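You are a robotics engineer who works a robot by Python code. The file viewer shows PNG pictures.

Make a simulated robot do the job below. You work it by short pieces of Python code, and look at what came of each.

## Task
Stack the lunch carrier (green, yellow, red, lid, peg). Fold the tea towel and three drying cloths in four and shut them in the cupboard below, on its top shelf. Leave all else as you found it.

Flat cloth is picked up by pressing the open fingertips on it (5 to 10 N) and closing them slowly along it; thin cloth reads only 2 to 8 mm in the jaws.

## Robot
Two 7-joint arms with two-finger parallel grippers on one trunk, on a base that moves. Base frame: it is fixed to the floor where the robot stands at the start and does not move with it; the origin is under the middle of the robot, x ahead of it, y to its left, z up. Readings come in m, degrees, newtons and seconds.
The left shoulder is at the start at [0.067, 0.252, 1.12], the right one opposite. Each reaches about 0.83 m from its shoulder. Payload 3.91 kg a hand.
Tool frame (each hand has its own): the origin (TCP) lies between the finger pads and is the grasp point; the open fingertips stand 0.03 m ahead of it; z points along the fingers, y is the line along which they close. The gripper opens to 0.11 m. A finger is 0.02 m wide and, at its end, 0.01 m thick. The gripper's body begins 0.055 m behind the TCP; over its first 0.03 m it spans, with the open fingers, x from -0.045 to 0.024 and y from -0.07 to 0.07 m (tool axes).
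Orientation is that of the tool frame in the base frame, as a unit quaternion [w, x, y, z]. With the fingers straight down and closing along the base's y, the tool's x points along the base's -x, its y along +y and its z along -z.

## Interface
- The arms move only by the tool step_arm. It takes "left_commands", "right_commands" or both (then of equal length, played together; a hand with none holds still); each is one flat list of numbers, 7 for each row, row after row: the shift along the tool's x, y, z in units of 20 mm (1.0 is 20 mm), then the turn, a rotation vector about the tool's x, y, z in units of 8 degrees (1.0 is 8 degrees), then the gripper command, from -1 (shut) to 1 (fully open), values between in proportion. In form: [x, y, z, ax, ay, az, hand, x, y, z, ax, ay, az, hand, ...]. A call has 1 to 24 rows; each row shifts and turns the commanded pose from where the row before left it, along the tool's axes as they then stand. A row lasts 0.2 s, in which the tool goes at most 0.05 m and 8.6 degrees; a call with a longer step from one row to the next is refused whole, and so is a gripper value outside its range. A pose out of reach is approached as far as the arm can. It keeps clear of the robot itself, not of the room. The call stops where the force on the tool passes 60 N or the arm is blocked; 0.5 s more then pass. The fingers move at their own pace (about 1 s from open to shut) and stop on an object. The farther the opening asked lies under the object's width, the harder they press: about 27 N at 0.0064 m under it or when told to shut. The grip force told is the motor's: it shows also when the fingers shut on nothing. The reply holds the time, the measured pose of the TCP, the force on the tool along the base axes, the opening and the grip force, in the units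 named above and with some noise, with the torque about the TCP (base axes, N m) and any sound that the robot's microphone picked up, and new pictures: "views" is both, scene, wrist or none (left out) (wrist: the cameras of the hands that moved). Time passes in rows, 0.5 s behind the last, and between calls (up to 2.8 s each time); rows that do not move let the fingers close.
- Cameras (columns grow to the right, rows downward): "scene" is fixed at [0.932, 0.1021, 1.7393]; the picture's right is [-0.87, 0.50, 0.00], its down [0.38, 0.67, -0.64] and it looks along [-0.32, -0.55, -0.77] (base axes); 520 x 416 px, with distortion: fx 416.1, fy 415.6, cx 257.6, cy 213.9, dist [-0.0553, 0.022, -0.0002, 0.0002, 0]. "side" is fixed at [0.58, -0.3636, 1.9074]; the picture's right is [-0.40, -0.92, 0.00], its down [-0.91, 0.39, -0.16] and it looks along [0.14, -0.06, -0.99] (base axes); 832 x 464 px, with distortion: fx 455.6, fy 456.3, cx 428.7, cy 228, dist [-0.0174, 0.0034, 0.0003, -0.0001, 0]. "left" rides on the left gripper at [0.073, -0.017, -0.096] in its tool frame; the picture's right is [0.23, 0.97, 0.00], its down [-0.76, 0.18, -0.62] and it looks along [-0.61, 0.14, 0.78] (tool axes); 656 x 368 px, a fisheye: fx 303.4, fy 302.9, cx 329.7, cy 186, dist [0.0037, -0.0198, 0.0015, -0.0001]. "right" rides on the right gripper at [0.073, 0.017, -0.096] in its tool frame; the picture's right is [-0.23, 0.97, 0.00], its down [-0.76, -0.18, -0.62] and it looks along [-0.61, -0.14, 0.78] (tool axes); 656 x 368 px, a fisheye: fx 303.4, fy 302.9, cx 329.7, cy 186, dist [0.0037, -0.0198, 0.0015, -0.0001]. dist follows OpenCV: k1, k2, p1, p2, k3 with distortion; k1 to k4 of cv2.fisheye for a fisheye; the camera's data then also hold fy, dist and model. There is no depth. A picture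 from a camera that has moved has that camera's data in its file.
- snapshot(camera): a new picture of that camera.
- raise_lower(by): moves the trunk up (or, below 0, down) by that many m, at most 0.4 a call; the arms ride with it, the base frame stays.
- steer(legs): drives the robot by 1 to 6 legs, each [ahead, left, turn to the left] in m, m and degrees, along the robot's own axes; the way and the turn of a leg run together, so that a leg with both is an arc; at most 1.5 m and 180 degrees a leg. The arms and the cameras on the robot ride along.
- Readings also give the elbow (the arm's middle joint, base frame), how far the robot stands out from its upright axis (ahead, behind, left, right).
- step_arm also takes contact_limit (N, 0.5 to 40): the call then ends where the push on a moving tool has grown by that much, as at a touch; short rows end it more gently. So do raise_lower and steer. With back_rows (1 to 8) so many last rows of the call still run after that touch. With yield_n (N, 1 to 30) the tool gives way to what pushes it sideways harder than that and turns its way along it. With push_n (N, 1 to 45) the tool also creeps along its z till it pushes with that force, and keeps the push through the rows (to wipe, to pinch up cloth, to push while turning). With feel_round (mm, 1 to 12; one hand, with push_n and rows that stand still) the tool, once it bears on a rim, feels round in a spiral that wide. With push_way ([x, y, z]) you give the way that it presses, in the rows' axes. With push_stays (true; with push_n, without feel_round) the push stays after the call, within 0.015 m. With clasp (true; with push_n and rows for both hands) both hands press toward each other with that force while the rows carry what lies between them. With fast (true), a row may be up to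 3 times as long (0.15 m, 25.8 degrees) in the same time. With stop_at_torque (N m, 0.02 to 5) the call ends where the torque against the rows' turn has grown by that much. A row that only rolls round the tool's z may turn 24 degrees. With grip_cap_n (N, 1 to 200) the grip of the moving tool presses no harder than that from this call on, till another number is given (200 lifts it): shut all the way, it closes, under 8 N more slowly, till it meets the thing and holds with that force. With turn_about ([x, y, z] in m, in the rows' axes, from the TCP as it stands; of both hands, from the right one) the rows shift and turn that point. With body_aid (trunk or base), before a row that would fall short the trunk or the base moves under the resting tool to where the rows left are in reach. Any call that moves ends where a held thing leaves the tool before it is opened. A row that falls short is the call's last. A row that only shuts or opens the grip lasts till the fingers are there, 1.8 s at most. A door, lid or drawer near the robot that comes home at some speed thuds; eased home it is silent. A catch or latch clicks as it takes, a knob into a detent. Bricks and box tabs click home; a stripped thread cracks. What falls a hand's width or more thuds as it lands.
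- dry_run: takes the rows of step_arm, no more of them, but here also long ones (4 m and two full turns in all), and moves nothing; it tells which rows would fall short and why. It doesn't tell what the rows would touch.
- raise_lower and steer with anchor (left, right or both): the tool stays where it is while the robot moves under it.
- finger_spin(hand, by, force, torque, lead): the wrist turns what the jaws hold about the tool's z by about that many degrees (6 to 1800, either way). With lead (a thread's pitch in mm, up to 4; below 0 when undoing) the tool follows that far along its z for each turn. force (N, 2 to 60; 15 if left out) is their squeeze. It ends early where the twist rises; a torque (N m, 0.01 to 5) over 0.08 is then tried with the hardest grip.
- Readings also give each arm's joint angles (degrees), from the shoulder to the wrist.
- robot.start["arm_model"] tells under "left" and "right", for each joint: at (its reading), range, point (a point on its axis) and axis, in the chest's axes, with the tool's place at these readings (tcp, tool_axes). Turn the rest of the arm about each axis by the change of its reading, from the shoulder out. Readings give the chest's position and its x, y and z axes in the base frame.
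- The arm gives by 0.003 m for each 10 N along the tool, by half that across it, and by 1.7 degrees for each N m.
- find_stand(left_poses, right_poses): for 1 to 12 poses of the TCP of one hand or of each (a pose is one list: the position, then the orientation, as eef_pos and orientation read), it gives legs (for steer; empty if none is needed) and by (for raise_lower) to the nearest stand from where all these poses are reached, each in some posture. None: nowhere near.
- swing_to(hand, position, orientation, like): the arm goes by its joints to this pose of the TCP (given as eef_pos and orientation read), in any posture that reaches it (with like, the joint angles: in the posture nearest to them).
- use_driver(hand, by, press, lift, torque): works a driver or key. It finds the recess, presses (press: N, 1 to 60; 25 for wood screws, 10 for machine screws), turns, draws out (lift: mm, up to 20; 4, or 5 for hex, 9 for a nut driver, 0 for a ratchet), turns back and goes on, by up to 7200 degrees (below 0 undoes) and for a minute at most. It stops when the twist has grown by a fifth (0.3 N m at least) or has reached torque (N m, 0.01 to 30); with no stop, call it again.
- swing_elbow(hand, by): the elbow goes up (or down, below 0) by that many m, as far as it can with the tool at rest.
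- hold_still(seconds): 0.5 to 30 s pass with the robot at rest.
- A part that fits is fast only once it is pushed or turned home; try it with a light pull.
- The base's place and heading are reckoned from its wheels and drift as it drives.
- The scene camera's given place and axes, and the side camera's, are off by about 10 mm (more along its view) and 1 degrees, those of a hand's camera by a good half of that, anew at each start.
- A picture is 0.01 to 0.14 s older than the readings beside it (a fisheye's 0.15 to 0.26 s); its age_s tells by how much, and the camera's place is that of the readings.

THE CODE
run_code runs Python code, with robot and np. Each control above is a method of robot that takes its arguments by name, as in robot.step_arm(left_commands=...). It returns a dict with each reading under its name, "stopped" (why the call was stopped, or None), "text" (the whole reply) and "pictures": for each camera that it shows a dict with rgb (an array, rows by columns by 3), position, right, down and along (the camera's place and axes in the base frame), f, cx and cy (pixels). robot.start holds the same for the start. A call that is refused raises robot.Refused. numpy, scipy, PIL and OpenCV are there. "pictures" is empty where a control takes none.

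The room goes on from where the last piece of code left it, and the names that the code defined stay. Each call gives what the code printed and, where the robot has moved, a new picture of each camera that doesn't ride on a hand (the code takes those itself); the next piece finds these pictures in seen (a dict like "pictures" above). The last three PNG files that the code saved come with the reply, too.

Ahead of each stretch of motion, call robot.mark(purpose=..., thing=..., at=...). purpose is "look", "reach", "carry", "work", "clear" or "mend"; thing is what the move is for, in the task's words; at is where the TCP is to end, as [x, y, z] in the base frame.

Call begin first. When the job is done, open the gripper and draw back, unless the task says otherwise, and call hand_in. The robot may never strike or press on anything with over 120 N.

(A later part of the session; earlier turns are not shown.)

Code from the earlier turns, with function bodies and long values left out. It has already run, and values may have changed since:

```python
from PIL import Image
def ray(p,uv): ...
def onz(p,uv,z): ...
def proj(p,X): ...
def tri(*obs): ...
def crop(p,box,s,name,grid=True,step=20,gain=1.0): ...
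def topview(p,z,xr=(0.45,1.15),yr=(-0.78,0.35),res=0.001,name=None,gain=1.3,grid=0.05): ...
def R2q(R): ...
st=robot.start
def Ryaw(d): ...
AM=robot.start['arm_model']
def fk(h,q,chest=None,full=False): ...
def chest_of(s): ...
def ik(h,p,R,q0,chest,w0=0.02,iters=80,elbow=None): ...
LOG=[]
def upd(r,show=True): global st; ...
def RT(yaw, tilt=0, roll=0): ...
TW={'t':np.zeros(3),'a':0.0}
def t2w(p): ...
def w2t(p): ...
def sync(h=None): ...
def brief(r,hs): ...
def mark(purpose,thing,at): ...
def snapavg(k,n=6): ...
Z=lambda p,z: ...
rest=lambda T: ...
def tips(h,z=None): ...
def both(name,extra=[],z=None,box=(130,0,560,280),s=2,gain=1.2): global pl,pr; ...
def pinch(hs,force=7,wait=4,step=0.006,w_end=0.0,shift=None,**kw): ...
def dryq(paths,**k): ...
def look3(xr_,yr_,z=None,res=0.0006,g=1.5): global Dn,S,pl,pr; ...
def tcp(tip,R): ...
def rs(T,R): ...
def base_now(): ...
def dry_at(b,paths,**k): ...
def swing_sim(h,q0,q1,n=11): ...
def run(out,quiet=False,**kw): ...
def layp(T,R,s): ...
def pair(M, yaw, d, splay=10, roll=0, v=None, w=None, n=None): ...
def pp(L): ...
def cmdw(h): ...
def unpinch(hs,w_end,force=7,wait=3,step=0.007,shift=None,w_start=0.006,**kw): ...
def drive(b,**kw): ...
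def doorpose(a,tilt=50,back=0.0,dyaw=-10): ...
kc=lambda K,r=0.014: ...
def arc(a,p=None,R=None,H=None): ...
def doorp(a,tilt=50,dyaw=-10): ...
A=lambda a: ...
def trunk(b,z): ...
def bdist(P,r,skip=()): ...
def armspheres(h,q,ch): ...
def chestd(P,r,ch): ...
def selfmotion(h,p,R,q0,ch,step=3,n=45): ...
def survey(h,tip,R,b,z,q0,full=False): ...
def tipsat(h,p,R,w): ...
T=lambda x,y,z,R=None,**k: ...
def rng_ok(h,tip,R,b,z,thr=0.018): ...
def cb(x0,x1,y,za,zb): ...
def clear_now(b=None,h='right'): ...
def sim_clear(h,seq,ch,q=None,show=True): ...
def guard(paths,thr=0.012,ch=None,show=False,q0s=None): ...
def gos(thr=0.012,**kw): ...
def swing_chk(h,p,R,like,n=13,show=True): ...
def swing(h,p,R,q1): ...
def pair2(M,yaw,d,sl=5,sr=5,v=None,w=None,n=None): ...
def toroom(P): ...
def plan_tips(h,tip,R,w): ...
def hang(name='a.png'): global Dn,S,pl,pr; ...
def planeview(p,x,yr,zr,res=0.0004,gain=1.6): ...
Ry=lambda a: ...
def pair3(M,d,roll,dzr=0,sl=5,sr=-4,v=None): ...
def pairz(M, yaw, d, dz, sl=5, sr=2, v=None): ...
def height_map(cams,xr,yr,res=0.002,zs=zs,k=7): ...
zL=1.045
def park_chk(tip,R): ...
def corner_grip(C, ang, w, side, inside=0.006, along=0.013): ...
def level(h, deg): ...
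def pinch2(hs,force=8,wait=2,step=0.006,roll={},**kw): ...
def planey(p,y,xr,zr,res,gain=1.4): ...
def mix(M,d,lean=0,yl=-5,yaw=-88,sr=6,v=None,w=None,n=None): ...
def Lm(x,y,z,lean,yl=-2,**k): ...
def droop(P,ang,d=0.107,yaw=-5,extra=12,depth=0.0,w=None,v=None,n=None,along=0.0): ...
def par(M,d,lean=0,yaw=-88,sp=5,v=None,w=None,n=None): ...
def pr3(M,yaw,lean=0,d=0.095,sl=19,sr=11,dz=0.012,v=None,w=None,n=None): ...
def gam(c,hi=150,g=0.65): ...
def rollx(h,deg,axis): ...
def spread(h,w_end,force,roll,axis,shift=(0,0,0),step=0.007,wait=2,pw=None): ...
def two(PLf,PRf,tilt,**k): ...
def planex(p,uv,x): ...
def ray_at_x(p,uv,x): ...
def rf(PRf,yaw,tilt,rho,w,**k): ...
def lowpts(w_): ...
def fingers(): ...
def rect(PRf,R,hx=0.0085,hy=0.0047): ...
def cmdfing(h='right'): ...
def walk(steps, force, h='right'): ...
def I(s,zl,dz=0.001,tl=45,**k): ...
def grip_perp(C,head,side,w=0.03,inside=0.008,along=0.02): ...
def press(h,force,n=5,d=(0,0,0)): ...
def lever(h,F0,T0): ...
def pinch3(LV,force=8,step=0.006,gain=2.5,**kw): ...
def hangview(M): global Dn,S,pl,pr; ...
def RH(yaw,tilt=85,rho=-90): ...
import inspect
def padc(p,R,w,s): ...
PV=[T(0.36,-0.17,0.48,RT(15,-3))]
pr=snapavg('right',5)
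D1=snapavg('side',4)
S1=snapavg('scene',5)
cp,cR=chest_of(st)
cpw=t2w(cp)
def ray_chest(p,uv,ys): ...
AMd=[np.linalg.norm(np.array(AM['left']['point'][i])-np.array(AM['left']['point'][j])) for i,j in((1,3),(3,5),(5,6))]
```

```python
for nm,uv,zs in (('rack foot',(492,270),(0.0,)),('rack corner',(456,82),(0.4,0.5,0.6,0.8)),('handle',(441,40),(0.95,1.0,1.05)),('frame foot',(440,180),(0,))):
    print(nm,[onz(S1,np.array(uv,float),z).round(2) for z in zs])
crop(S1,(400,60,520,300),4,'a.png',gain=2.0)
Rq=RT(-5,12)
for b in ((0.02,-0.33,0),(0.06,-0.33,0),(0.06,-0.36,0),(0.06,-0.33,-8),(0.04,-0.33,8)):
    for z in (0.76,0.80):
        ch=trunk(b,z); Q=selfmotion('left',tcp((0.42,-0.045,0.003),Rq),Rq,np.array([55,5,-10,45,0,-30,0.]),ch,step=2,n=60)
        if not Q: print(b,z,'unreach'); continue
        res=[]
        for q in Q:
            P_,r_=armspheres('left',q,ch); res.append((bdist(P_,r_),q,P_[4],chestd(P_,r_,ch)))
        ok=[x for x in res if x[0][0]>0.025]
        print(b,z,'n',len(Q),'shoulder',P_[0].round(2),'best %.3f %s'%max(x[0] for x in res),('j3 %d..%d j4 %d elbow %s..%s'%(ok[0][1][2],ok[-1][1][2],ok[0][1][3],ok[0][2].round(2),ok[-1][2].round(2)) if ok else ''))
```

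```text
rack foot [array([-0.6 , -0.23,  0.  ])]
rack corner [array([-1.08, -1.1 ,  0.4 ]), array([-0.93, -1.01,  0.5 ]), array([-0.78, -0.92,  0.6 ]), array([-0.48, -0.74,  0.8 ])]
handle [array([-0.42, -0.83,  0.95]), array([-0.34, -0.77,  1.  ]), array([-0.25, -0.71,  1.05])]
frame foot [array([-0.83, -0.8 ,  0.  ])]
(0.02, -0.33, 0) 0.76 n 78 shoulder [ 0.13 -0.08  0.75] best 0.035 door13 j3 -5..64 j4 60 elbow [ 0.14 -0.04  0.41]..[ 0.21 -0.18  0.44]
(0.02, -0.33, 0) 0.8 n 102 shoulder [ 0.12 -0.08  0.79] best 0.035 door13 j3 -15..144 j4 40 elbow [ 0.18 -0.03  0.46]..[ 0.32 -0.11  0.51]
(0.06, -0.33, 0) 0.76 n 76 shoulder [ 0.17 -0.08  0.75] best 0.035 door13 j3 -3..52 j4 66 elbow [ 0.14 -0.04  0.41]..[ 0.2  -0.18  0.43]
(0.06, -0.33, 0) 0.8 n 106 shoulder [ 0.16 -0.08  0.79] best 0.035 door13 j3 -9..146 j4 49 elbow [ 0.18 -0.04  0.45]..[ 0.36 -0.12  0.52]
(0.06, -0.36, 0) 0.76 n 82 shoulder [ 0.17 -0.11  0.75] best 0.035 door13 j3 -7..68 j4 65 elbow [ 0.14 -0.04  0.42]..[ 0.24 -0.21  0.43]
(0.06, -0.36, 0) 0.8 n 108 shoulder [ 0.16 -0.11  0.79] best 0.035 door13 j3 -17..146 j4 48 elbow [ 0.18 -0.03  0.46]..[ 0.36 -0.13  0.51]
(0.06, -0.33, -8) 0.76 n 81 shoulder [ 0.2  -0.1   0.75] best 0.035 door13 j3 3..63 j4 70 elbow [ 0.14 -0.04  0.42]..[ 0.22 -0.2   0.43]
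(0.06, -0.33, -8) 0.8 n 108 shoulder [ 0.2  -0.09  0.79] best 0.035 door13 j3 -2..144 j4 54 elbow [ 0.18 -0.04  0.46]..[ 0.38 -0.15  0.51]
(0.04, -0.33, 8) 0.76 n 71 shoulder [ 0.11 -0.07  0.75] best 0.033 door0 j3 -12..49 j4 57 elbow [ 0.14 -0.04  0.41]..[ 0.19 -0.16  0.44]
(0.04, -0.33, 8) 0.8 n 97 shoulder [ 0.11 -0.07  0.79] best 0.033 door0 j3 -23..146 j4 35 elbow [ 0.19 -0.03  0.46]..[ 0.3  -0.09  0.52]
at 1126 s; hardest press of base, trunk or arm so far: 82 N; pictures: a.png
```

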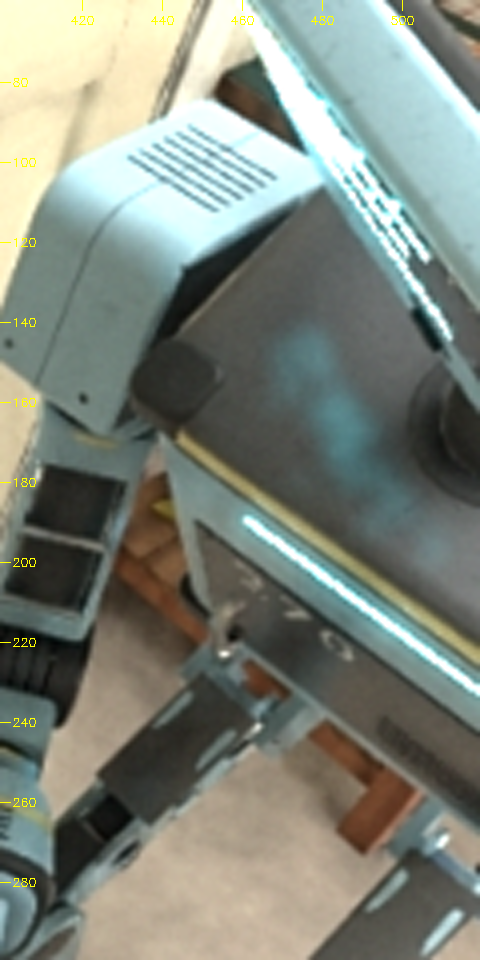

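```python
prev=None
for i,l in enumerate(LOG):
    if prev is not None and 'chest position' in l and abs(l['chest position'][2]-prev['chest position'][2])>0.02:
        print(i,'z %.2f->%.2f'%(prev['chest position'][2],l['chest position'][2]))
        for h in('left','right'):
            if h+'_joint angles' in l: print('   ',h,np.round(prev[h+'_joint angles']).astype(int),'->',np.round(l[h+'_joint angles']).astype(int),np.round(prev[h+'_elbow'],2),np.round(l[h+'_elbow'],2))
    prev={**(prev or {}),**l} if 'chest position' in l or prev else prev
print(tri((D1,np.array([402.,455])),(S1,np.array([440.,368]))))
```

```text
11 z 1.25->1.21
    left [ 106   -1  -69   79   90 -112   80] -> [ 111   -1  -65   84   89 -115   85] [0.62 0.19 1.28] [0.64 0.19 1.23]
    right [-65 146  38  43 132 -71 -77] -> [-56 138  50  55 117 -73 -69] [ 0.65 -0.45  1.29] [ 0.65 -0.49  1.25]
70 z 1.21->1.18
    left [ 73 -13 -96  59   6 -64  87] -> [ 77 -12 -96  63   5 -66  88] [ 0.21 -0.01  1.01] [ 0.23 -0.    0.98]
    right [ 133   53 -101  131   96  -71   35] -> [105  50 -62 133  88 -94  38] [ 0.19 -0.66  1.29] [ 0.23 -0.65  1.15]
84 z 1.18->1.00
    left [137  58 -76 101 -66 106 170] -> [156  62 -80 108 -62 104 172] [0.14 0.36 1.26] [0.15 0.37 1.09]
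    right [  90   20 -106  119   19  -94  108] -> [  53   15  -63  124  -16 -100   61] [ 0.28 -0.49  1.03] [ 0.13 -0.47  0.68]
90 z 1.00->1.03
    left [154  62 -81 108 -62 103 172] -> [148  61 -76 107 -63 105 173] [0.25 0.4  1.08] [0.25 0.4  1.1 ]
    right [ 84  -9 -36  32  -8 -43  42] -> [ 82 -13 -19  27 -18 -39  36] [ 0.38 -0.31  0.79] [ 0.37 -0.29  0.83]
97 z 1.03->1.21
    left [148  61 -76 107 -63 105 173] -> [120  55 -63  99 -71 110 170] [0.25 0.4  1.1 ] [0.25 0.38 1.26]
    right [ 24   3 -30 134 -11 -88  13] -> [ 13  -1 -25 127  -9 -86   9] [ 0.08 -0.39  0.69] [ 0.07 -0.37  0.87]
169 z 1.21->1.05
    left [115  65 -70 107 116 -89 -30] -> [ 102   58  -30  114  109 -105  -19] [0.09 0.4  1.23] [0.15 0.4  0.99]
    right [  96    2 -128  108   20  -80  124] -> [ 55  13 -75 113 -18 -88  66] [ 0.34 -0.35  1.11] [ 0.19 -0.43  0.73]
179 z 1.04->1.21
    left [ 102   58  -30  114  109 -105  -19] -> [  86   51  -29  106  102 -110  -23] [0.15 0.4  0.99] [0.14 0.37 1.15]
    right [ 45   8 -58 112 -16 -84  48] -> [ 37   9 -60 106 -10 -81  51] [ 0.14 -0.41  0.71] [ 0.14 -0.42  0.89]
215 z 1.21->1.04
    left [120  63 -75 104 117 -89 -33] -> [ 105   57  -32  112  109 -106  -21] [0.09 0.41 1.24] [0.16 0.4  0.99]
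    right [  96    5 -124  110   20  -83  121] -> [ 55  13 -74 116 -18 -90  66] [ 0.33 -0.36  1.11] [ 0.18 -0.42  0.73]
228 z 1.05->1.21
    left [ 104   57  -33  112  109 -106  -21] -> [  88   49  -30  104  101 -111  -25] [0.22 0.4  0.99] [0.21 0.38 1.15]
    right [ 46  13 -72 122 -22 -94  60] -> [ 38  14 -72 117 -15 -92  64] [ 0.2  -0.42  0.71] [ 0.2  -0.43  0.9 ]
297 z 1.21->1.04
    left [116  60 -72 103 115 -90 -32] -> [ 104   54  -33  111  107 -107  -21] [0.12 0.4  1.24] [0.18 0.39 0.99]
    right [  99    1 -129  109   22  -81  127] -> [ 58  13 -77 115 -16 -91  69] [ 0.33 -0.34  1.13] [ 0.2  -0.42  0.73]
324 z 1.04->1.21
    left [ 104   54  -33  111  107 -107  -20] -> [  88   47  -31  103  100 -111  -25] [0.18 0.39 0.99] [0.17 0.36 1.15]
    right [ 43   7 -59 115 -21 -87  49] -> [ 36   8 -60 109 -14 -85  52] [ 0.12 -0.4   0.71] [ 0.13 -0.41  0.89]
362 z 1.21->1.04
    left [136  62 -98 104 123 -80 -37] -> [ 109   59  -40  112  110 -101  -22] [0.12 0.41 1.29] [0.19 0.41 1.  ]
    right [  79   11 -123  110  -24  -97   23] -> [ 46  18 -78 115 -54 -72 -15] [ 0.34 -0.39  1.03] [ 0.18 -0.45  0.72]
(array([ 0.0523, -0.0245,  0.1018]), [0.0287, 0.0287])
at 1126 s; hardest press of base, trunk or arm so far: 82 N; pictures: none, as the robot has not moved
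```

```python
bF=(0.02,-0.35,0.0)
chF=trunk(bF,zL); qa=np.array(st['left_joint angles']); qr=np.array(st['right_joint angles'])
print('chest now',chest_of(st)[0],trunk(base_now(),zL)[0])
PRs,rRs=armspheres('right',qr,chF); print('right at bF',bdist(PRs,rRs),PRs[4].round(2),fk('right',qr,chF)[0].round(2))
RPk=RT(80,0)
Q=selfmotion('left',tcp((0.385,-0.075,0.30),RPk),RPk,np.array([50,0,0,50,0,-30,80.]),chF,step=2,n=60)
for q in Q[::8]:
    P_,r_=armspheres('left',q,chF); print(q.round(),P_[4].round(2),'%.3f %s'%bdist(P_,r_),'chest %.3f'%chestd(P_,r_,chF))
def clr(q,ch,other):
    P_,r_=armspheres('left',q,ch); p_,R_=fk('left',q,ch); P2=np.vstack([P_,p_+0.02*R_[:,2]]); r2=np.append(r_,0.035)
    d,k=bdist(P2,r2); dc=chestd(P2,r2,ch)+0.035
    do=(np.linalg.norm(P2[3:,None]-other[0][None],axis=2)-r2[3:,None]-other[1][None]).min()
    return min((d,k),(dc,'chest'),(do,'arm')),p_
def segclr(q0_,q1_,ch,other,n=14):
    rs=[clr(q0_+(q1_-q0_)*t,ch,other) for t in np.linspace(0,1,n)]
    ps=np.array([x[1] for x in rs]); u=ps[-1]-ps[0]; u/=np.linalg.norm(u); dv=ps-ps[0]; dev=np.linalg.norm(dv-np.outer(dv@u,u),axis=1).max()
    return min(x[0] for x in rs),dev
for q in Q[::8]: print(q.round(),segclr(qa,q,chF,(PRs,rRs)))
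```

```text
chest now [ 0.0466 -0.1367  1.0447] [ 0.0464 -0.1546  1.045 ]
right at bF (np.float64(0.06217871517588798), 'tleg10') [ 0.13 -0.56  0.7 ] [ 0.39 -0.4   0.51]
[  86.   19. -146.   58.   72.  -17.  153.] [ 0.33 -0.01  0.82] 0.003 door4 chest 0.082
[  77.   26. -122.   58.   63.  -28.  142.] [0.3  0.03 0.8 ] -0.031 door4 chest 0.092
[ 67.  30. -97.  58.  53. -37. 131.] [0.26 0.04 0.78] -0.047 door4 chest 0.095
[ 55.  29. -73.  58.  43. -45. 120.] [0.22 0.04 0.75] -0.045 door4 chest 0.090
[ 45.  24. -49.  58.  31. -52. 108.] [0.18 0.02 0.73] -0.025 door4 chest 0.077
[ 38.  15. -26.  58.  19. -57.  95.] [ 0.15 -0.02  0.71] 0.013 door4 chest 0.057
[ 35.   4.  -3.  58.   5. -59.  81.] [ 0.14 -0.07  0.7 ] 0.065 door4 chest 0.031
[ 37.  -7.  19.  58.  -9. -59.  66.] [ 0.14 -0.13  0.7 ] 0.083 door10 chest 0.005
[ 43. -17.  41.  58. -22. -56.  52.] [ 0.17 -0.18  0.72] 0.083 door10 chest -0.011
[  86.   19. -146.   58.   72.  -17.  153.] ((np.float64(-0.072), 'counter8'), np.float64(0.14699340218275542))
[  77.   26. -122.   58.   63.  -28.  142.] ((np.float64(-0.068), 'door4'), np.float64(0.14466307526145852))
[ 67.  30. -97.  58.  53. -37. 131.] ((np.float64(-0.072), 'counter8'), np.float64(0.14931470460712212))
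[ 55.  29. -73.  58.  43. -45. 120.] ((np.float64(-0.072), 'counter8'), np.float64(0.1588778012211742))
[ 45.  24. -49.  58.  31. -52. 108.] ((np.float64(-0.072), 'counter8'), np.float64(0.1749203976658057))
[ 38.  15. -26.  58.  19. -57.  95.] ((np.float64(-0.072), 'counter8'), np.float64(0.1959730786248564))
[ 35.   4.  -3.  58.   5. -59.  81.] ((np.float64(-0.07161904178187088), 'counter8'), np.float64(0.22228516607115736))
[ 37.  -7.  19.  58.  -9. -59.  66.] ((np.float64(-0.072), 'counter8'), np.float64(0.25385517432669313))
[ 43. -17.  41.  58. -22. -56.  52.] ((np.float64(-0.072), 'counter8'), np.float64(0.29000513432789543))
at 1126 s; hardest press of base, trunk or arm so far: 82 N; pictures: none, as the robot has not moved
```

```python
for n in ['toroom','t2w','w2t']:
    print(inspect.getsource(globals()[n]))
for P in ([0.5,0.071,0.5],[0.068,0.105,0.5],[0.068,0.071,0.5],[0.485,-0.1,0.9],[0.3,-0.757,0.9]): print(P,toroom(np.array([P])).round(3))
D1=snapavg('side',4)
Image.fromarray(np.hstack([topview(D1,0.868,(0.25,0.55),(-0.1,0.25),0.0005,None,gain=1.6),topview(S1,0.868,(0.0,0.3),(-0.1,0.25),0.0005,None,gain=1.3)])).save('a.png')
```

```text
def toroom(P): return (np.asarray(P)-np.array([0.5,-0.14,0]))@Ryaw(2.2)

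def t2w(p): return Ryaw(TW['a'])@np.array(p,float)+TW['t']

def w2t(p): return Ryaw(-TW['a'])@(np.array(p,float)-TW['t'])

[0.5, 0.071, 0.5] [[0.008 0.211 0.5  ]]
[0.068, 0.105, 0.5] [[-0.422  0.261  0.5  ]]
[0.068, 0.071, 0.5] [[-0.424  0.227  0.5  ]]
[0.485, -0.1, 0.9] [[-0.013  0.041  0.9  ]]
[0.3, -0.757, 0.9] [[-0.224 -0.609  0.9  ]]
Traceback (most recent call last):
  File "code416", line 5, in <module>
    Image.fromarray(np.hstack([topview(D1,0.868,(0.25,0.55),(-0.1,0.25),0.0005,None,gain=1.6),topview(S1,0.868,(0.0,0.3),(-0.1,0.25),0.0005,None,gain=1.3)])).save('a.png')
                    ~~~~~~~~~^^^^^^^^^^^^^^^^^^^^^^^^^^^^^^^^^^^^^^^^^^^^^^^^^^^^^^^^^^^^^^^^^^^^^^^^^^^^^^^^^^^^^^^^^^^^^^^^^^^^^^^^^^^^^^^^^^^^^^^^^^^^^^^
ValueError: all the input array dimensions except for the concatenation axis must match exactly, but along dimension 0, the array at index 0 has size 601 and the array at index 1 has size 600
at 1126 s; hardest press of base, trunk or arm so far: 82 N; pictures: none, as the robot has not moved
```

```python
import time
rngL=np.array(AM['left']['range']); rs_=np.random.RandomState(0)
qb=[q for q in Q if abs(q[2]-0)<4][0]; print('qb',qb.round(),clr(qb,chF,(PRs,rRs))[0])
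def score(qm):
    a,da=segclr(qa,qm,chF,(PRs,rRs),9); 
    if a[0]<-0.02: return a[0]-0.05,a,None
    b,db=segclr(qm,qb,chF,(PRs,rRs),9)
    L=np.abs(qm-qa).max()+np.abs(qb-qm).max()
    return min(a[0],b[0],0.05)-0.00003*L-max(0,max(da,db)-0.17),(a,b),(round(da,2),round(db,2))
t0=time.time(); best=[]
while time.time()-t0<25:
    qm=np.array([rs_.uniform(50,140),rs_.uniform(-10,40),rs_.uniform(-70,30),rs_.uniform(80,140),rs_.uniform(0,120),rs_.uniform(-110,-30),rs_.uniform(-22,90)])
    if clr(qm,chF,(PRs,rRs))[0][0]<0.03: continue
    best.append((score(qm)[0],qm))
best.sort(key=lambda x:-x[0]); print(len(best))
for s_,qm in best[:3]:
    for it in range(120):
        qn=np.clip(qm+rs_.randn(7)*5,rngL[:,0]+8,rngL[:,1]-8); sn=score(qn)[0]
        if sn>s_: s_,qm=sn,qn
    print(round(s_,3),qm.round(),score(qm)[1:],fk('left',qm,chF)[0].round(2),fk('left',qm,chF)[1][:,2].round(2),armspheres('left',qm,chF)[0][4].round(2))
```

```text
qb [ 35.   4.  -3.  58.   5. -59.  81.] (np.float64(0.0648940207229653), 'door4')
2853
-0.053 [  85.    3.  -32.  128.   11. -107.   36.] (((np.float64(-0.01415358458507067), 'door4'), (np.float64(-0.04841202271608919), 'counter10')), (np.float64(0.05), np.float64(0.17))) [ 0.55 -0.3   1.03] [ 0.85 -0.29 -0.43] [ 0.37 -0.09  0.84]
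-0.059 [ 83.  -1. -25. 127.  10. -98.  34.] (((np.float64(-0.018279510828743385), 'door4'), (np.float64(-0.05137458878768115), 'counter9')), (np.float64(0.05), np.float64(0.17))) [ 0.57 -0.3   1.07] [ 0.88 -0.37 -0.29] [ 0.37 -0.12  0.84]
-0.053 [132.  33. -65.  55.  69. -85. -20.] (((np.float64(0.0643979945611307), 'counter15'), (np.float64(-0.04840214572148488), 'counter7')), (np.float64(0.03), np.float64(0.16))) [ 0.76 -0.01  1.07] [ 0.56 -0.04 -0.83] [0.39 0.06 1.09]
at 1126 s; hardest press of base, trunk or arm so far: 82 N; pictures: none, as the robot has not moved
```

```python
def shift_q(h,q,chA,chB):
    p_,R_=fk(h,q,chA); return ik(h,p_+[0,0,chB[0][2]-chA[0][2]],R_,q,chB,w0=0.0)[0]
for bx,by_,z in ((-0.10,-0.36,zL),(-0.17,-0.36,zL),(-0.22,-0.33,zL),(-0.10,-0.36,1.2)):
    b=(bx,by_,0.0); chT=trunk(b,z)
    qa_=shift_q('left',qa,trunk(b,zL),chT); qr_=shift_q('right',qr,trunk(b,zL),chT); oth=armspheres('right',qr_,chT)
    print(b,z,'direct',segclr(qa_,qb,chT,oth))
    def score(qm):
        a,da=segclr(qa_,qm,chT,oth,9)
        if a[0]<-0.02: return a[0]-0.05,a,None
        b_,db=segclr(qm,qb,chT,oth,9); L=np.abs(qm-qa_).max()+np.abs(qb-qm).max()
        return min(a[0],b_[0],0.05)-0.00005*L-max(0,max(da,db)-0.17),(a,b_),(round(da,2),round(db,2))
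    t0=time.time(); best=[]
    while time.time()-t0<4:
        qm=np.array([rs_.uniform(30,130),rs_.uniform(-10,50),rs_.uniform(-70,30),rs_.uniform(70,140),rs_.uniform(0,120),rs_.uniform(-110,-30),rs_.uniform(-22,90)])
        if clr(qm,chT,oth)[0][0]<0.03: continue
        best.append((score(qm)[0],qm))
    best.sort(key=lambda x:-x[0]); s_,qm=best[0]
    for it in range(200):
        qn=np.clip(qm+rs_.randn(7)*4,rngL[:,0]+8,rngL[:,1]-8); sn=score(qn)[0]
        if sn>s_: s_,qm=sn,qn
    print('  ',round(s_,3),qm.round(),score(qm)[1:],fk('left',qm,chT)[0].round(2),fk('left',qm,chT)[1][:,2].round(2),armspheres('left',qm,chT)[0][4].round(2))
```

```text
(-0.1, -0.36, 0.0) 1.045 direct ((np.float64(-0.068), 'door4'), np.float64(0.22228516607115723))
   -0.048 [112.  38. -10.  69.  35. -98.  40.] (((np.float64(0.0700173021933839), 'door4'), (np.float64(-0.04076416458081683), 'counter10')), (np.float64(0.06), np.float64(0.17))) [0.57 0.15 1.12] [ 0.73  0.06 -0.68] [0.24 0.09 1.01]
(-0.17, -0.36, 0.0) 1.045 direct ((np.float64(-0.068), 'door4'), np.float64(0.22228516607115728))
   0.039 [ 116.   -4.  -87.  100.   45. -104.    8.] (((np.float64(0.051139312127189085), 'door4'), (np.float64(0.046833792549723474), 'tleg15')), (np.float64(0.05), np.float64(0.17))) [ 0.31 -0.46  0.86] [ 0.62  0.04 -0.78] [ 0.24 -0.16  0.99]
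(-0.22, -0.33, 0.0) 1.045 direct ((np.float64(-0.06680714488053252), 'door4'), np.float64(0.22228516607115728))
   0.032 [ 111.    2.  -70.   89.   52. -101.   27.] (((np.float64(0.03956370694488549), 'door4'), (np.float64(0.0384434345637472), 'door8')), (np.float64(0.05), np.float64(0.14))) [ 0.33 -0.39  0.88] [ 0.4  -0.04 -0.92] [ 0.19 -0.09  0.97]
(-0.1, -0.36, 0.0) 1.2 direct ((np.float64(-0.038), 'counter13'), np.float64(0.18126567273965488))
   0.027 [ 30.  -2.  -5. 102. 111. -71.  -8.] (((np.float64(0.03609201689266717), 'door4'), (np.float64(0.03696492016109087), 'counter14')), (np.float64(0.04), np.float64(0.1))) [ 0.34 -0.32  1.04] [ 0.09 -0.88  0.46] [ 0.03 -0.12  0.87]
at 1126 s; hardest press of base, trunk or arm so far: 82 N; pictures: none, as the robot has not moved
```

```python
bT=(-0.17,-0.36,0.0); b0=base_now()
for t in np.linspace(0,1,6):
    b=b0+(np.array(bT)-b0)*t; ch=trunk(b,zL)
    print(b.round(2),'L %.3f %s'%bdist(*armspheres('left',qa,ch)),'R %.3f %s'%bdist(*armspheres('right',qr,ch)))
mark('mend','yellow drying cloth (fallen on the floor)',fk('left',qa,trunk(bT,zL))[0])
r=drive(bT); print(r['text'][-330:])
```

```text
[-0.01 -0.16  6.53] L 0.079 door0 R 0.148 counter10
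[-0.05 -0.2   5.22] L 0.086 door0 R 0.161 rwall14
[-0.08 -0.24  3.92] L 0.100 door0 R 0.177 rwall14
[-0.11 -0.28  2.61] L 0.098 door2 R 0.156 wall0
[-0.14 -0.32  1.31] L 0.094 door3 R 0.116 wall0
[-0.17 -0.36  0.  ] L 0.082 door4 R 0.076 wall0
stopped None base [-0.1679 -0.3597  0.1303]
  > hardest press of base, trunk or arm so far: 82 N
  > stops so far: 2
7041]
trunk travel left (down, up): [-0.295, 0.22]
robot x, y, heading: [-0.1708, -0.3425, 0.3]
stands out: [0.51, 0.32, 0.61, 0.31]
chest position: [-0.1062, -0.3386, 1.0448]
chest axes: [[0.8301, 0.0032, -0.5576], [-0.0036, 1.0, 0.0002], [0.5576, 0.0018, 0.8301]]
hardest press of base, trunk or arm so far: 82 N
stops so far: 2
at 1128 s; hardest press of base, trunk or arm so far: 82 N; pictures: scene, side
```

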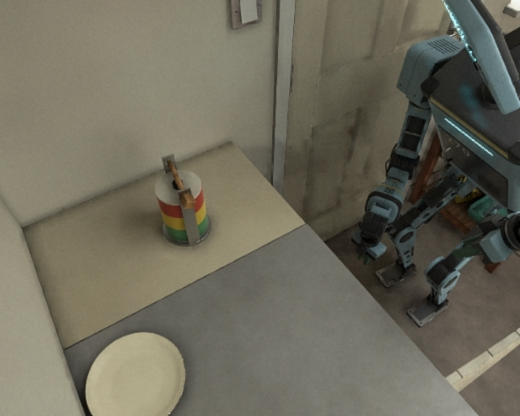

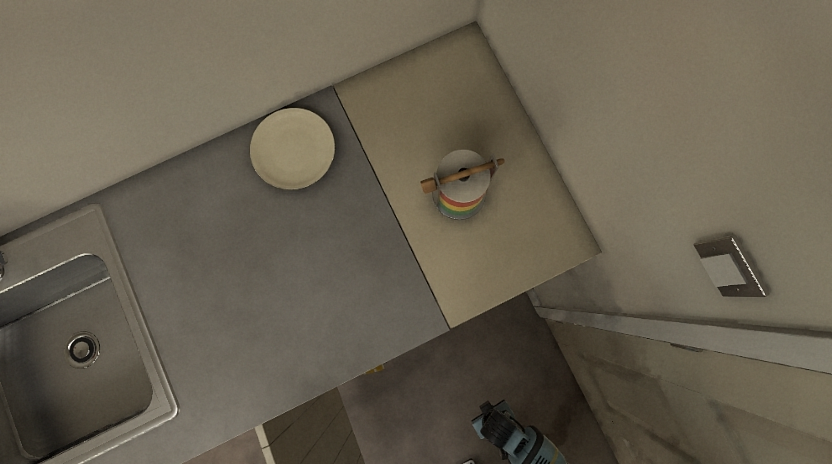

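```python
def chw(): 
    cp,cR=chest_of(st); return t2w(cp),Ryaw(TW['a'])@cR
chT=chw(); qa=np.array(st['left_joint angles']); qr=np.array(st['right_joint angles']); oth=armspheres('right',qr,chT)
def sinkv(q0_,q1_,ch):
    zs=np.array([fk('left',q0_+(q1_-q0_)*t,ch)[0][2] for t in np.linspace(0,1,9)]); return min(zs[0],zs[-1])-zs.min()
def score(qm):
    a,da=segclr(qa,qm,chT,oth,12); b_,db=segclr(qm,qb,chT,oth,12); L=np.abs(qm-qa).max()+np.abs(qb-qm).max()
    return min(a[0],b_[0],0.06)-0.00005*L-max(0,max(da,db)-0.16)-max(0,max(sinkv(qa,qm,chT),sinkv(qm,qb,chT))-0.03),(a,b_),(round(da,2),round(db,2))
qm=np.array([116,-4,-87,100,45,-104,8.]); s_=score(qm)[0]
for it in range(500):
    qn=np.clip(qm+rs_.randn(7)*3,rngL[:,0]+8,rngL[:,1]-8); sn=score(qn)[0]
    if sn>s_: s_,qm=sn,qn
print(round(s_,3),qm.round(),score(qm)[1:])
for A_,B_ in ((qa,qm),(qm,qb)):
    for t in np.linspace(0,1,7):
        q=A_+(B_-A_)*t; c_,p_=clr(q,chT,oth); print('  %.2f'%t,p_.round(2),'elbow',armspheres('left',q,chT)[0][4].round(2),'%.3f %s'%c_)
```

```text
0.051 [ 119.   14.  -97.  103.   64. -107.   10.] (((np.float64(0.058383167513394174), 'door4'), (np.float64(0.059541117373771435), 'door4')), (np.float64(0.02), np.float64(0.15)))
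  0.00 [ 0.29 -0.09  1.03] elbow [0.1  0.17 1.01] 0.084 door4
  0.17 [ 0.31 -0.13  0.98] elbow [0.14 0.14 1.  ] 0.068 door4
  0.33 [ 0.33 -0.17  0.93] elbow [0.17 0.11 1.  ] 0.060 door4
  0.50 [ 0.33 -0.2   0.89] elbow [0.19 0.07 0.99] 0.058 door4
  0.67 [ 0.33 -0.23  0.85] elbow [0.22 0.03 1.  ] 0.062 door4
  0.83 [ 0.33 -0.26  0.82] elbow [ 0.23 -0.01  1.  ] 0.080 door4
  1.00 [ 0.34 -0.28  0.8 ] elbow [ 0.24 -0.05  1.  ] 0.080 arm
  0.00 [ 0.34 -0.28  0.8 ] elbow [ 0.24 -0.05  1.  ] 0.080 arm
  0.17 [ 0.36 -0.34  0.77] elbow [ 0.23 -0.06  0.93] 0.069 door4
  0.33 [ 0.4  -0.35  0.74] elbow [ 0.2  -0.07  0.86] 0.060 door4
  0.50 [ 0.43 -0.33  0.67] elbow [ 0.15 -0.07  0.8 ] 0.058 counter10
  0.67 [ 0.42 -0.26  0.57] elbow [ 0.1  -0.08  0.76] 0.065 door4
  0.83 [ 0.35 -0.17  0.44] elbow [ 0.03 -0.08  0.72] 0.072 door4
  1.00 [ 0.2  -0.08  0.33] elbow [-0.05 -0.08  0.7 ] 0.066 chest
at 1128 s; hardest press of base, trunk or arm so far: 82 N; pictures: none, as the robot has not moved
```

```python
pm,Rm_=fk('left',qm,chT); pb,Rb_=fk('left',qb,chT)
mark('mend','yellow drying cloth (fallen on the floor)',pb)
r=swing('left',pm,Rm_,qm)
q_=np.array(st['left_joint angles']); c2=segclr(q_,qb,chw(),oth,14); print(c2); assert c2[0][0]>0.04
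r=swing('left',pb,Rb_,qb)
print(chw()[0],r['text'][-250:])
```

```text
left pos [ 0.3356 -0.277   0.7958] z [ 0.32  0.41 -0.86] y [0.91 0.13 0.4 ] w 0.0307 gf 0.1 F [1.4, 1.1, 0.9] T [-0.21, 0.2, 0.03] q [ 125   13 -105  103   69 -100   13] elbow [0.2401, -0.0397, 1.0339]
  > hardest press of base, trunk or arm so far: 82 N
  > stops so far: 2
((np.float64(0.052813649041126426), 'arm'), np.float64(0.16390480905680305))
left pos [ 0.2005 -0.0811  0.3302] z [-0.   -0.01 -1.  ] y [-0.98  0.17 -0.  ] w 0.0307 gf 0.0 F [0.8, -0.2, -0.3] T [0.02, 0.11, 0.01] q [ 36   4  -2  57   5 -59  80] elbow [-0.051, -0.065, 0.7022]
  > hardest press of base, trunk or arm so far: 82 N
  > stops so far: 2
[-0.1033 -0.356   1.0446] .1709, -0.3427, 0.3]
stands out: [0.43, 0.32, 0.33, 0.31]
chest position: [-0.1062, -0.3386, 1.0446]
chest axes: [[0.8299, 0.003, -0.5579], [-0.0036, 1.0, 0.0], [0.5579, 0.002, 0.8299]]
hardest press of base, trunk or arm so far: 82 N
stops so far: 2
at 1135 s; hardest press of base, trunk or arm so far: 82 N; pictures: scene, side
```

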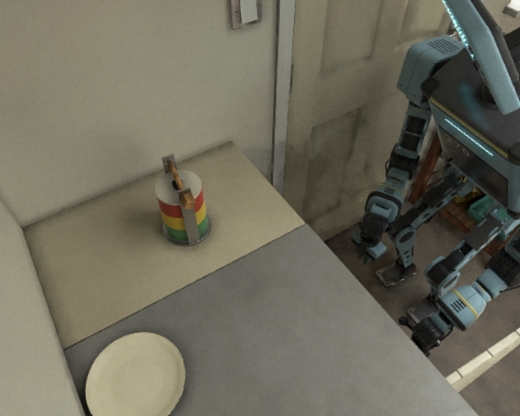

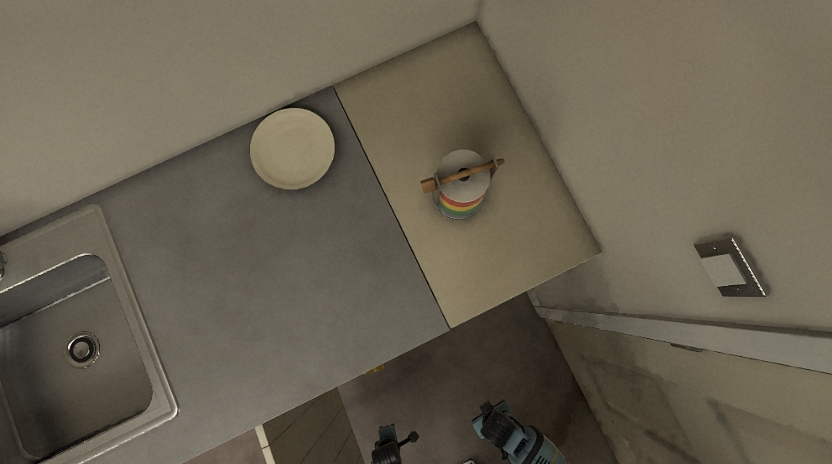

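```python
S2=snapavg('scene',4)
Image.fromarray(np.hstack([crop(S1,(360,170,520,390),4,None,gain=1.8),crop(S2,(360,170,520,390),4,None,gain=1.8)])).save('a.png')
from scipy.optimize import least_squares
def reltri(uv1,uv2):
    f=lambda v:np.r_[proj(S1,Ryaw(6.53)@v+[-0.0145,-0.1615,0])-uv1,proj(S2,Ryaw(0.13)@v+[-0.168,-0.36,0])-uv2]
    s=least_squares(f,[0.2,0.1,0.3]); return s.x.round(3),s.fun.round(1)
print(reltri((455,338),(438,270)))
print([onz(S2,np.array(uv,float),0.03).round(2)-[-0.168,-0.36,0] for uv in ((415,322),(385,282))])
```

```text
(array([0.142, 0.122, 0.461]), array([ 0., -0., -0.,  0.]))
[array([0.108, 0.15 , 0.03 ]), array([ 0.088, -0.08 ,  0.03 ])]
at 1135 s; hardest press of base, trunk or arm so far: 82 N; pictures: a.png
```

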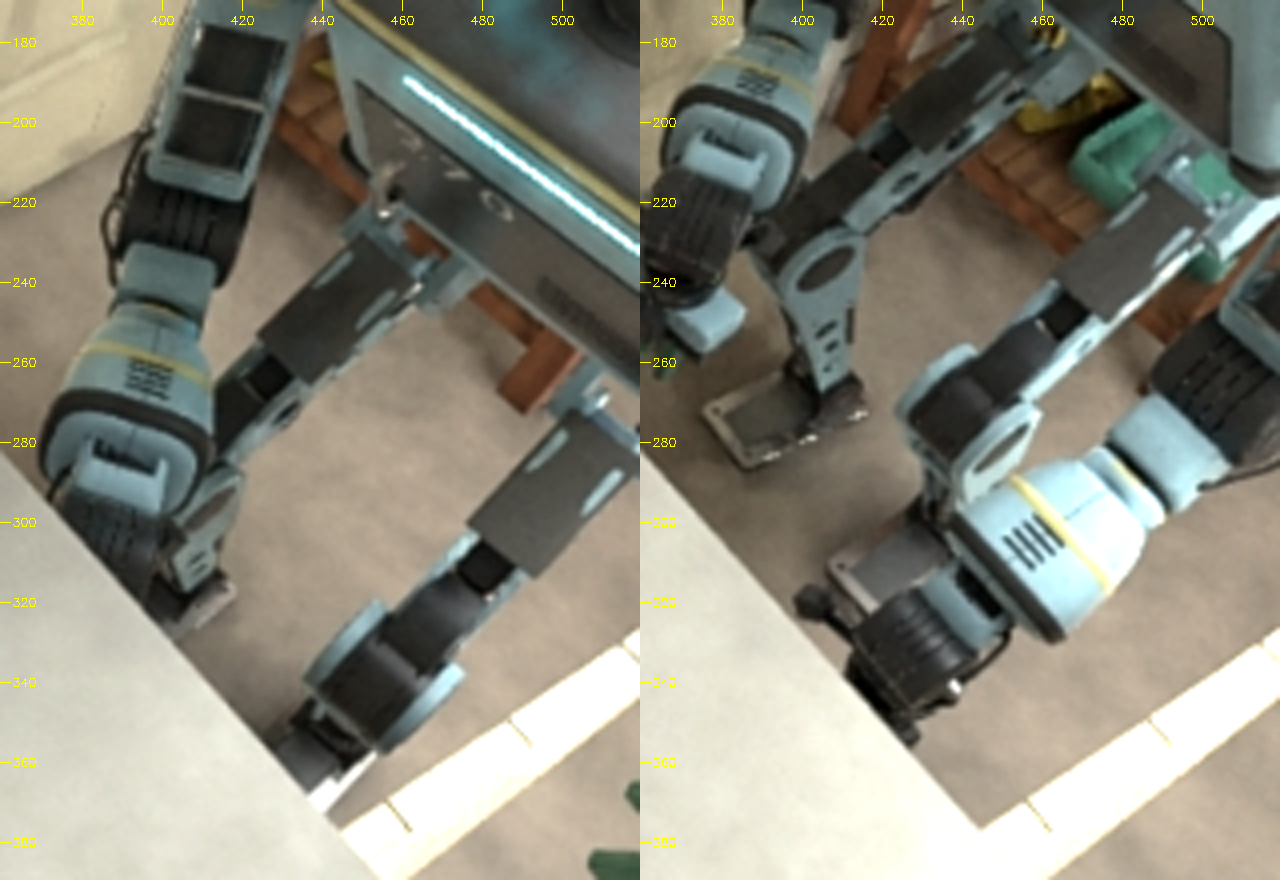

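```python
bF=(0.025,-0.358,0.0); qa=np.array(st['left_joint angles']); qr=np.array(st['right_joint angles'])
for z in (zL,0.93,0.81):
    ch=trunk(bF,z); ql=shift_q('left',qa,trunk(bF,zL),ch); qq=shift_q('right',qr,trunk(bF,zL),ch)
    print(z,ql.round(),'L %.3f %s'%bdist(*armspheres('left',ql,ch)),qq.round(),'R %.3f %s'%bdist(*armspheres('right',qq,ch)))
mark('mend','yellow drying cloth (fallen on the floor)',(0.393,-0.08,0.10))
r=drive(bF); assert 'leant' not in r['text'] and not r['stopped']
r=robot.raise_lower(by=-0.235); upd(r,False); sync(); brief(r,['left','right']); print(r['stopped'],chw()[0],st['stands out'])
pl=snapavg('left',4); pr=snapavg('right',4)
Image.fromarray(np.vstack([gam(crop(pl,(0,0,656,300),2,None,step=50),hi=200,g=0.75),gam(crop(pr,(0,0,656,300),2,None,step=50),hi=200,g=0.75)])).save('a.png')
Image.fromarray(np.hstack([topview(p_,0.004,(0.32,0.62),(-0.18,0.08),0.0004,None,gain=1.5) for p_ in (pl,pr)])).save('b.png')
```

```text
1.045 [ 36.   4.  -2.  57.   5. -59.  80.] L 0.075 door4 [ 36.  -5. -31.  91.  -2. -98.  23.] R 0.057 tleg10
0.93 [ 39.   4.  -2.  61.   5. -60.  80.] L 0.074 door4 [ 40.  -5. -31.  94.  -4. -98.  22.] R 0.057 tleg10
0.81 [ 42.   4.  -2.  64.   5. -60.  80.] L 0.074 door4 [ 43.  -5. -31.  96.  -5. -98.  22.] R 0.057 tleg10
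stopped None base [ 0.0251 -0.3543  0.2303]
  > hardest press of base, trunk or arm so far: 82 N
  > stops so far: 2
left pos [ 0.3914 -0.0757  0.1504] z [-0.  0. -1.] y [-0.99  0.17  0.  ] w 0.0307 gf 0.0 F [0.5, -0.5, -0.3] T [0.05, 0.07, 0.01] q [ 36   4  -2  69   4 -62  81] elbow [0.1319, -0.059, 0.512]
right pos [ 0.3972 -0.4023  0.3291] z [-0.05 -0.01 -1.  ] y [-0.15  0.99 -0.01] w 0.0167 gf 0.0 F [-0.5, -0.8, -0.1] T [0.11, -0.06, 0.01] q [  38   -4  -32  100   -6 -100   23] elbow [0.143, -0.5459, 0.513]
  > right hand out of reach, approached as far as the arm can: row 1 (row 1: the arm would meet the robot's body; short by 0.054 m and 0.0 degrees)
  > hardest press of base, trunk or arm so far: 82 N
  > stops so far: 2
None [ 0.1385 -0.3527  0.8589] [0.47, 0.32, 0.33, 0.31]
at 1140 s; hardest press of base, trunk or arm so far: 82 N; pictures: scene, side, a.png, b.png
```

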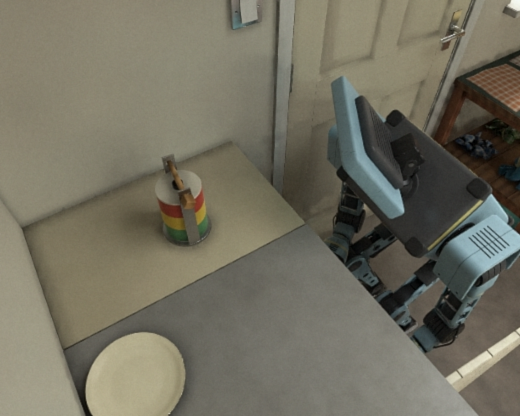

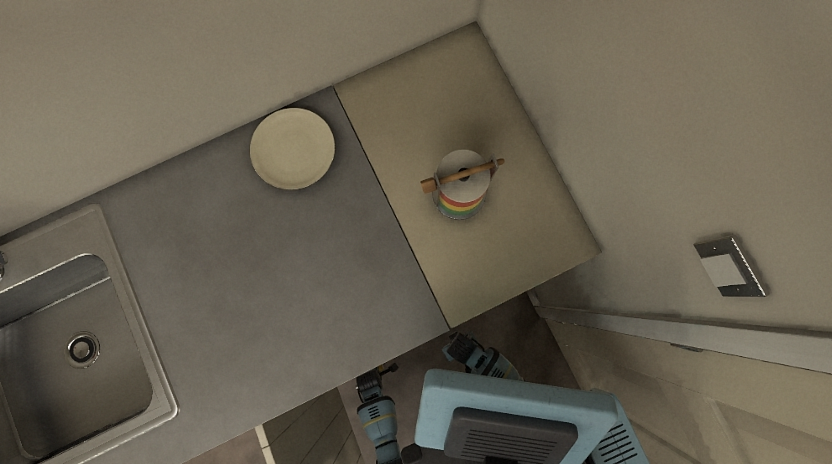

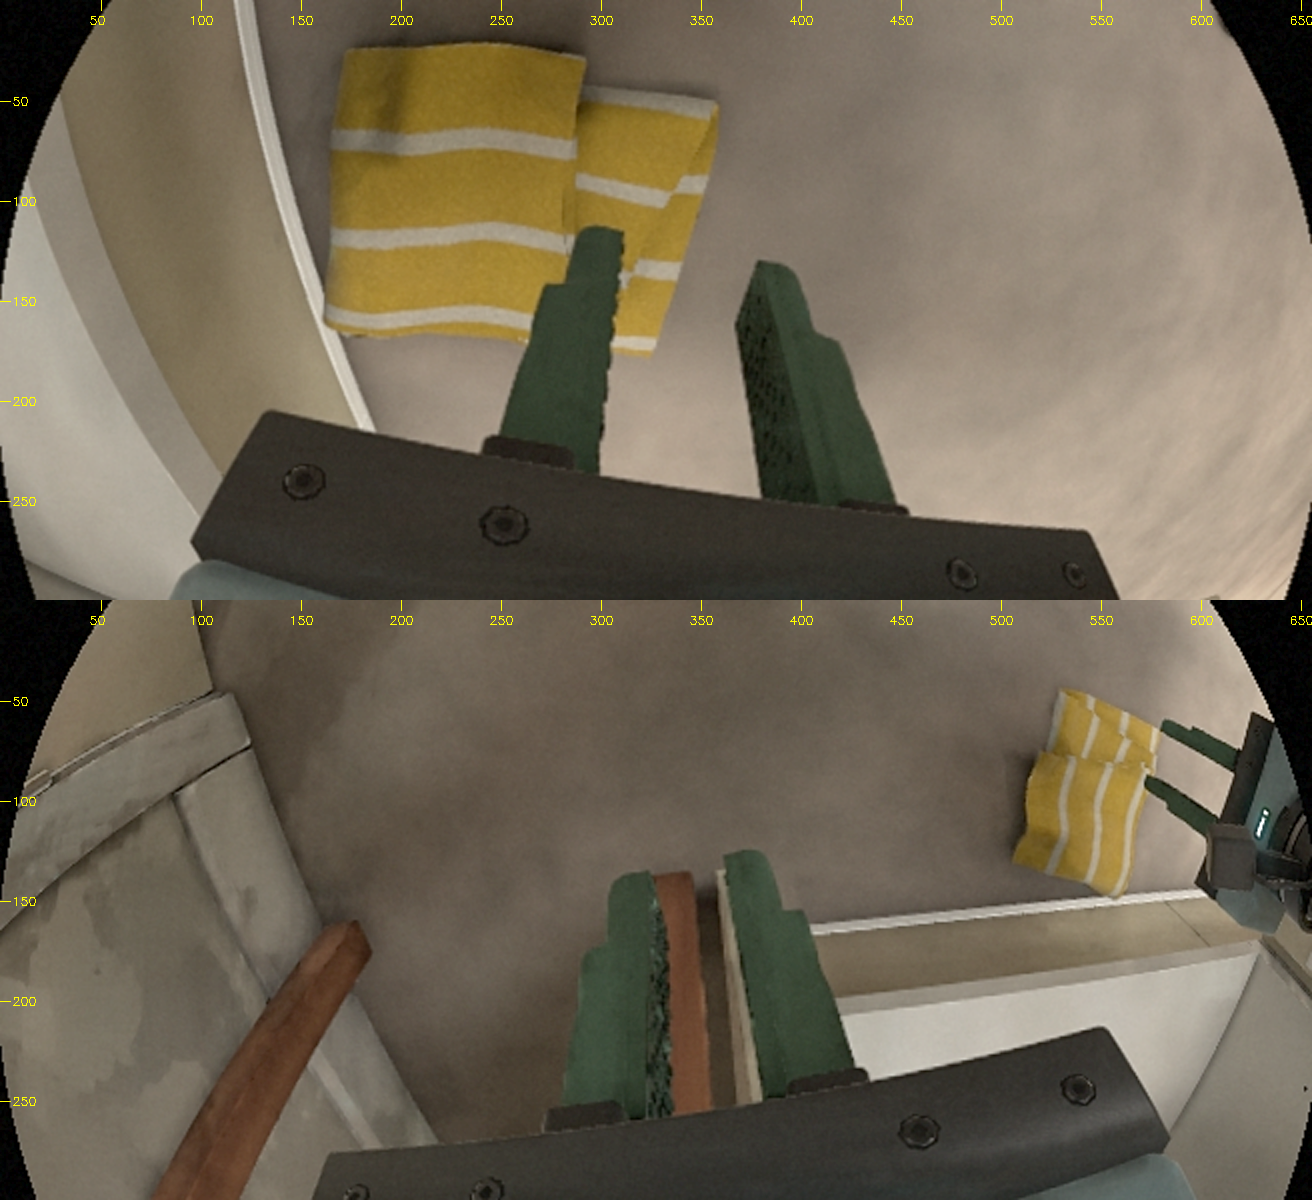

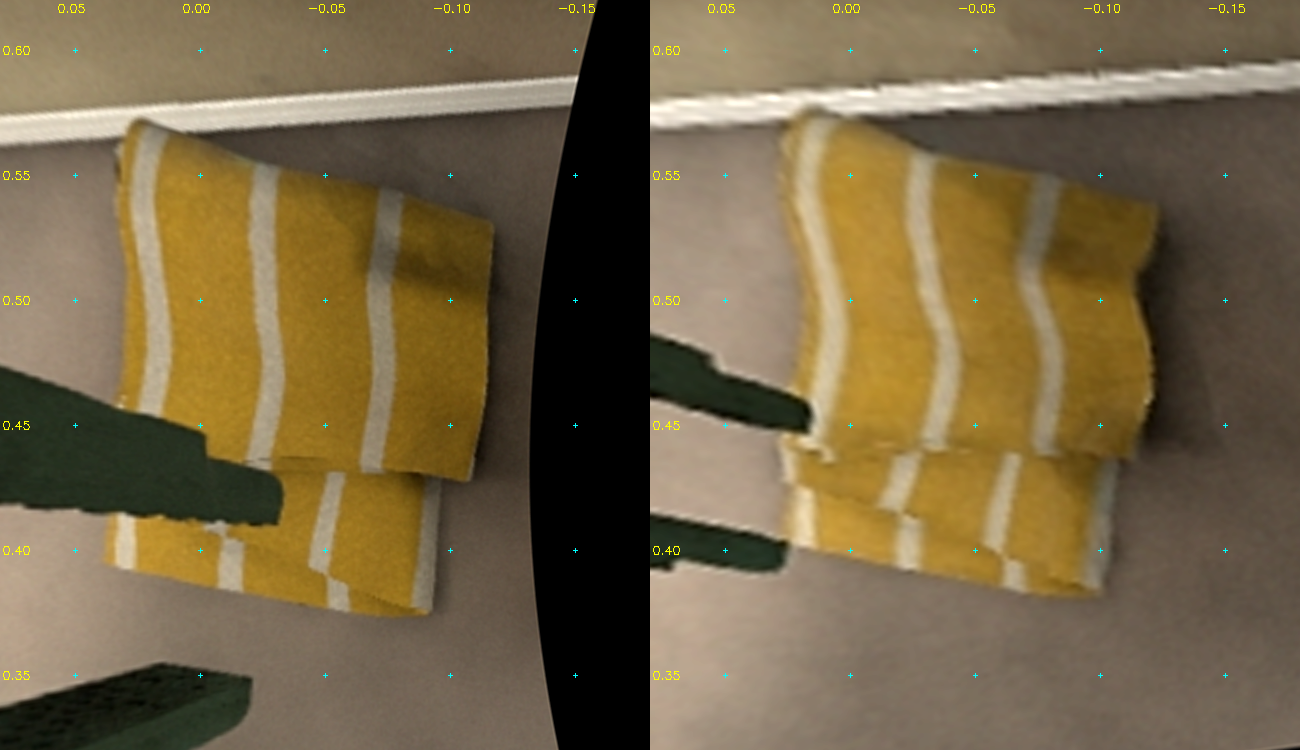

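```python
pl=snapavg('left',8); pr=snapavg('right',8)
a=crop(pl,(150,5,370,185),5,None,gain=1.25,step=10); b=crop(pr,(490,35,590,155),7,None,gain=1.4,step=10)
b=np.vstack([b,np.zeros((a.shape[0]-b.shape[0],b.shape[1],3),np.uint8)])
Image.fromarray(np.hstack([a,b])).save('a.png')
Rk=RT(88,0)
for z in (0.859,0.82,0.80):
    ch=trunk(base_now(),z); q,ep,er,_=ik('left',tcp((0.45,-0.04,0.002),Rk),Rk,np.array(st['left_joint angles']),ch,w0=0.0,iters=150); print(z,q.round(),round(ep,4),bdist(*armspheres('left',q,ch)))
print(chw()[0],trunk(base_now(),0.859)[0])
```

```text
0.859 [ 65.   6. -12.  12.  18. -30.  82.] 0.0591 (np.float64(0.05006714513841001), 'door8')
0.82 [ 68.   6.  -5.  12.  13. -34.  80.] 0.0251 (np.float64(0.047711567412994774), 'door8')
0.8 [ 70.   5.  -1.  12.   9. -36.  79.] 0.0082 (np.float64(0.046392149429747995), 'door8')
[ 0.1385 -0.3527  0.8589] [ 0.1101 -0.354   0.859 ]
at 1140 s; hardest press of base, trunk or arm so far: 82 N; pictures: a.png
```

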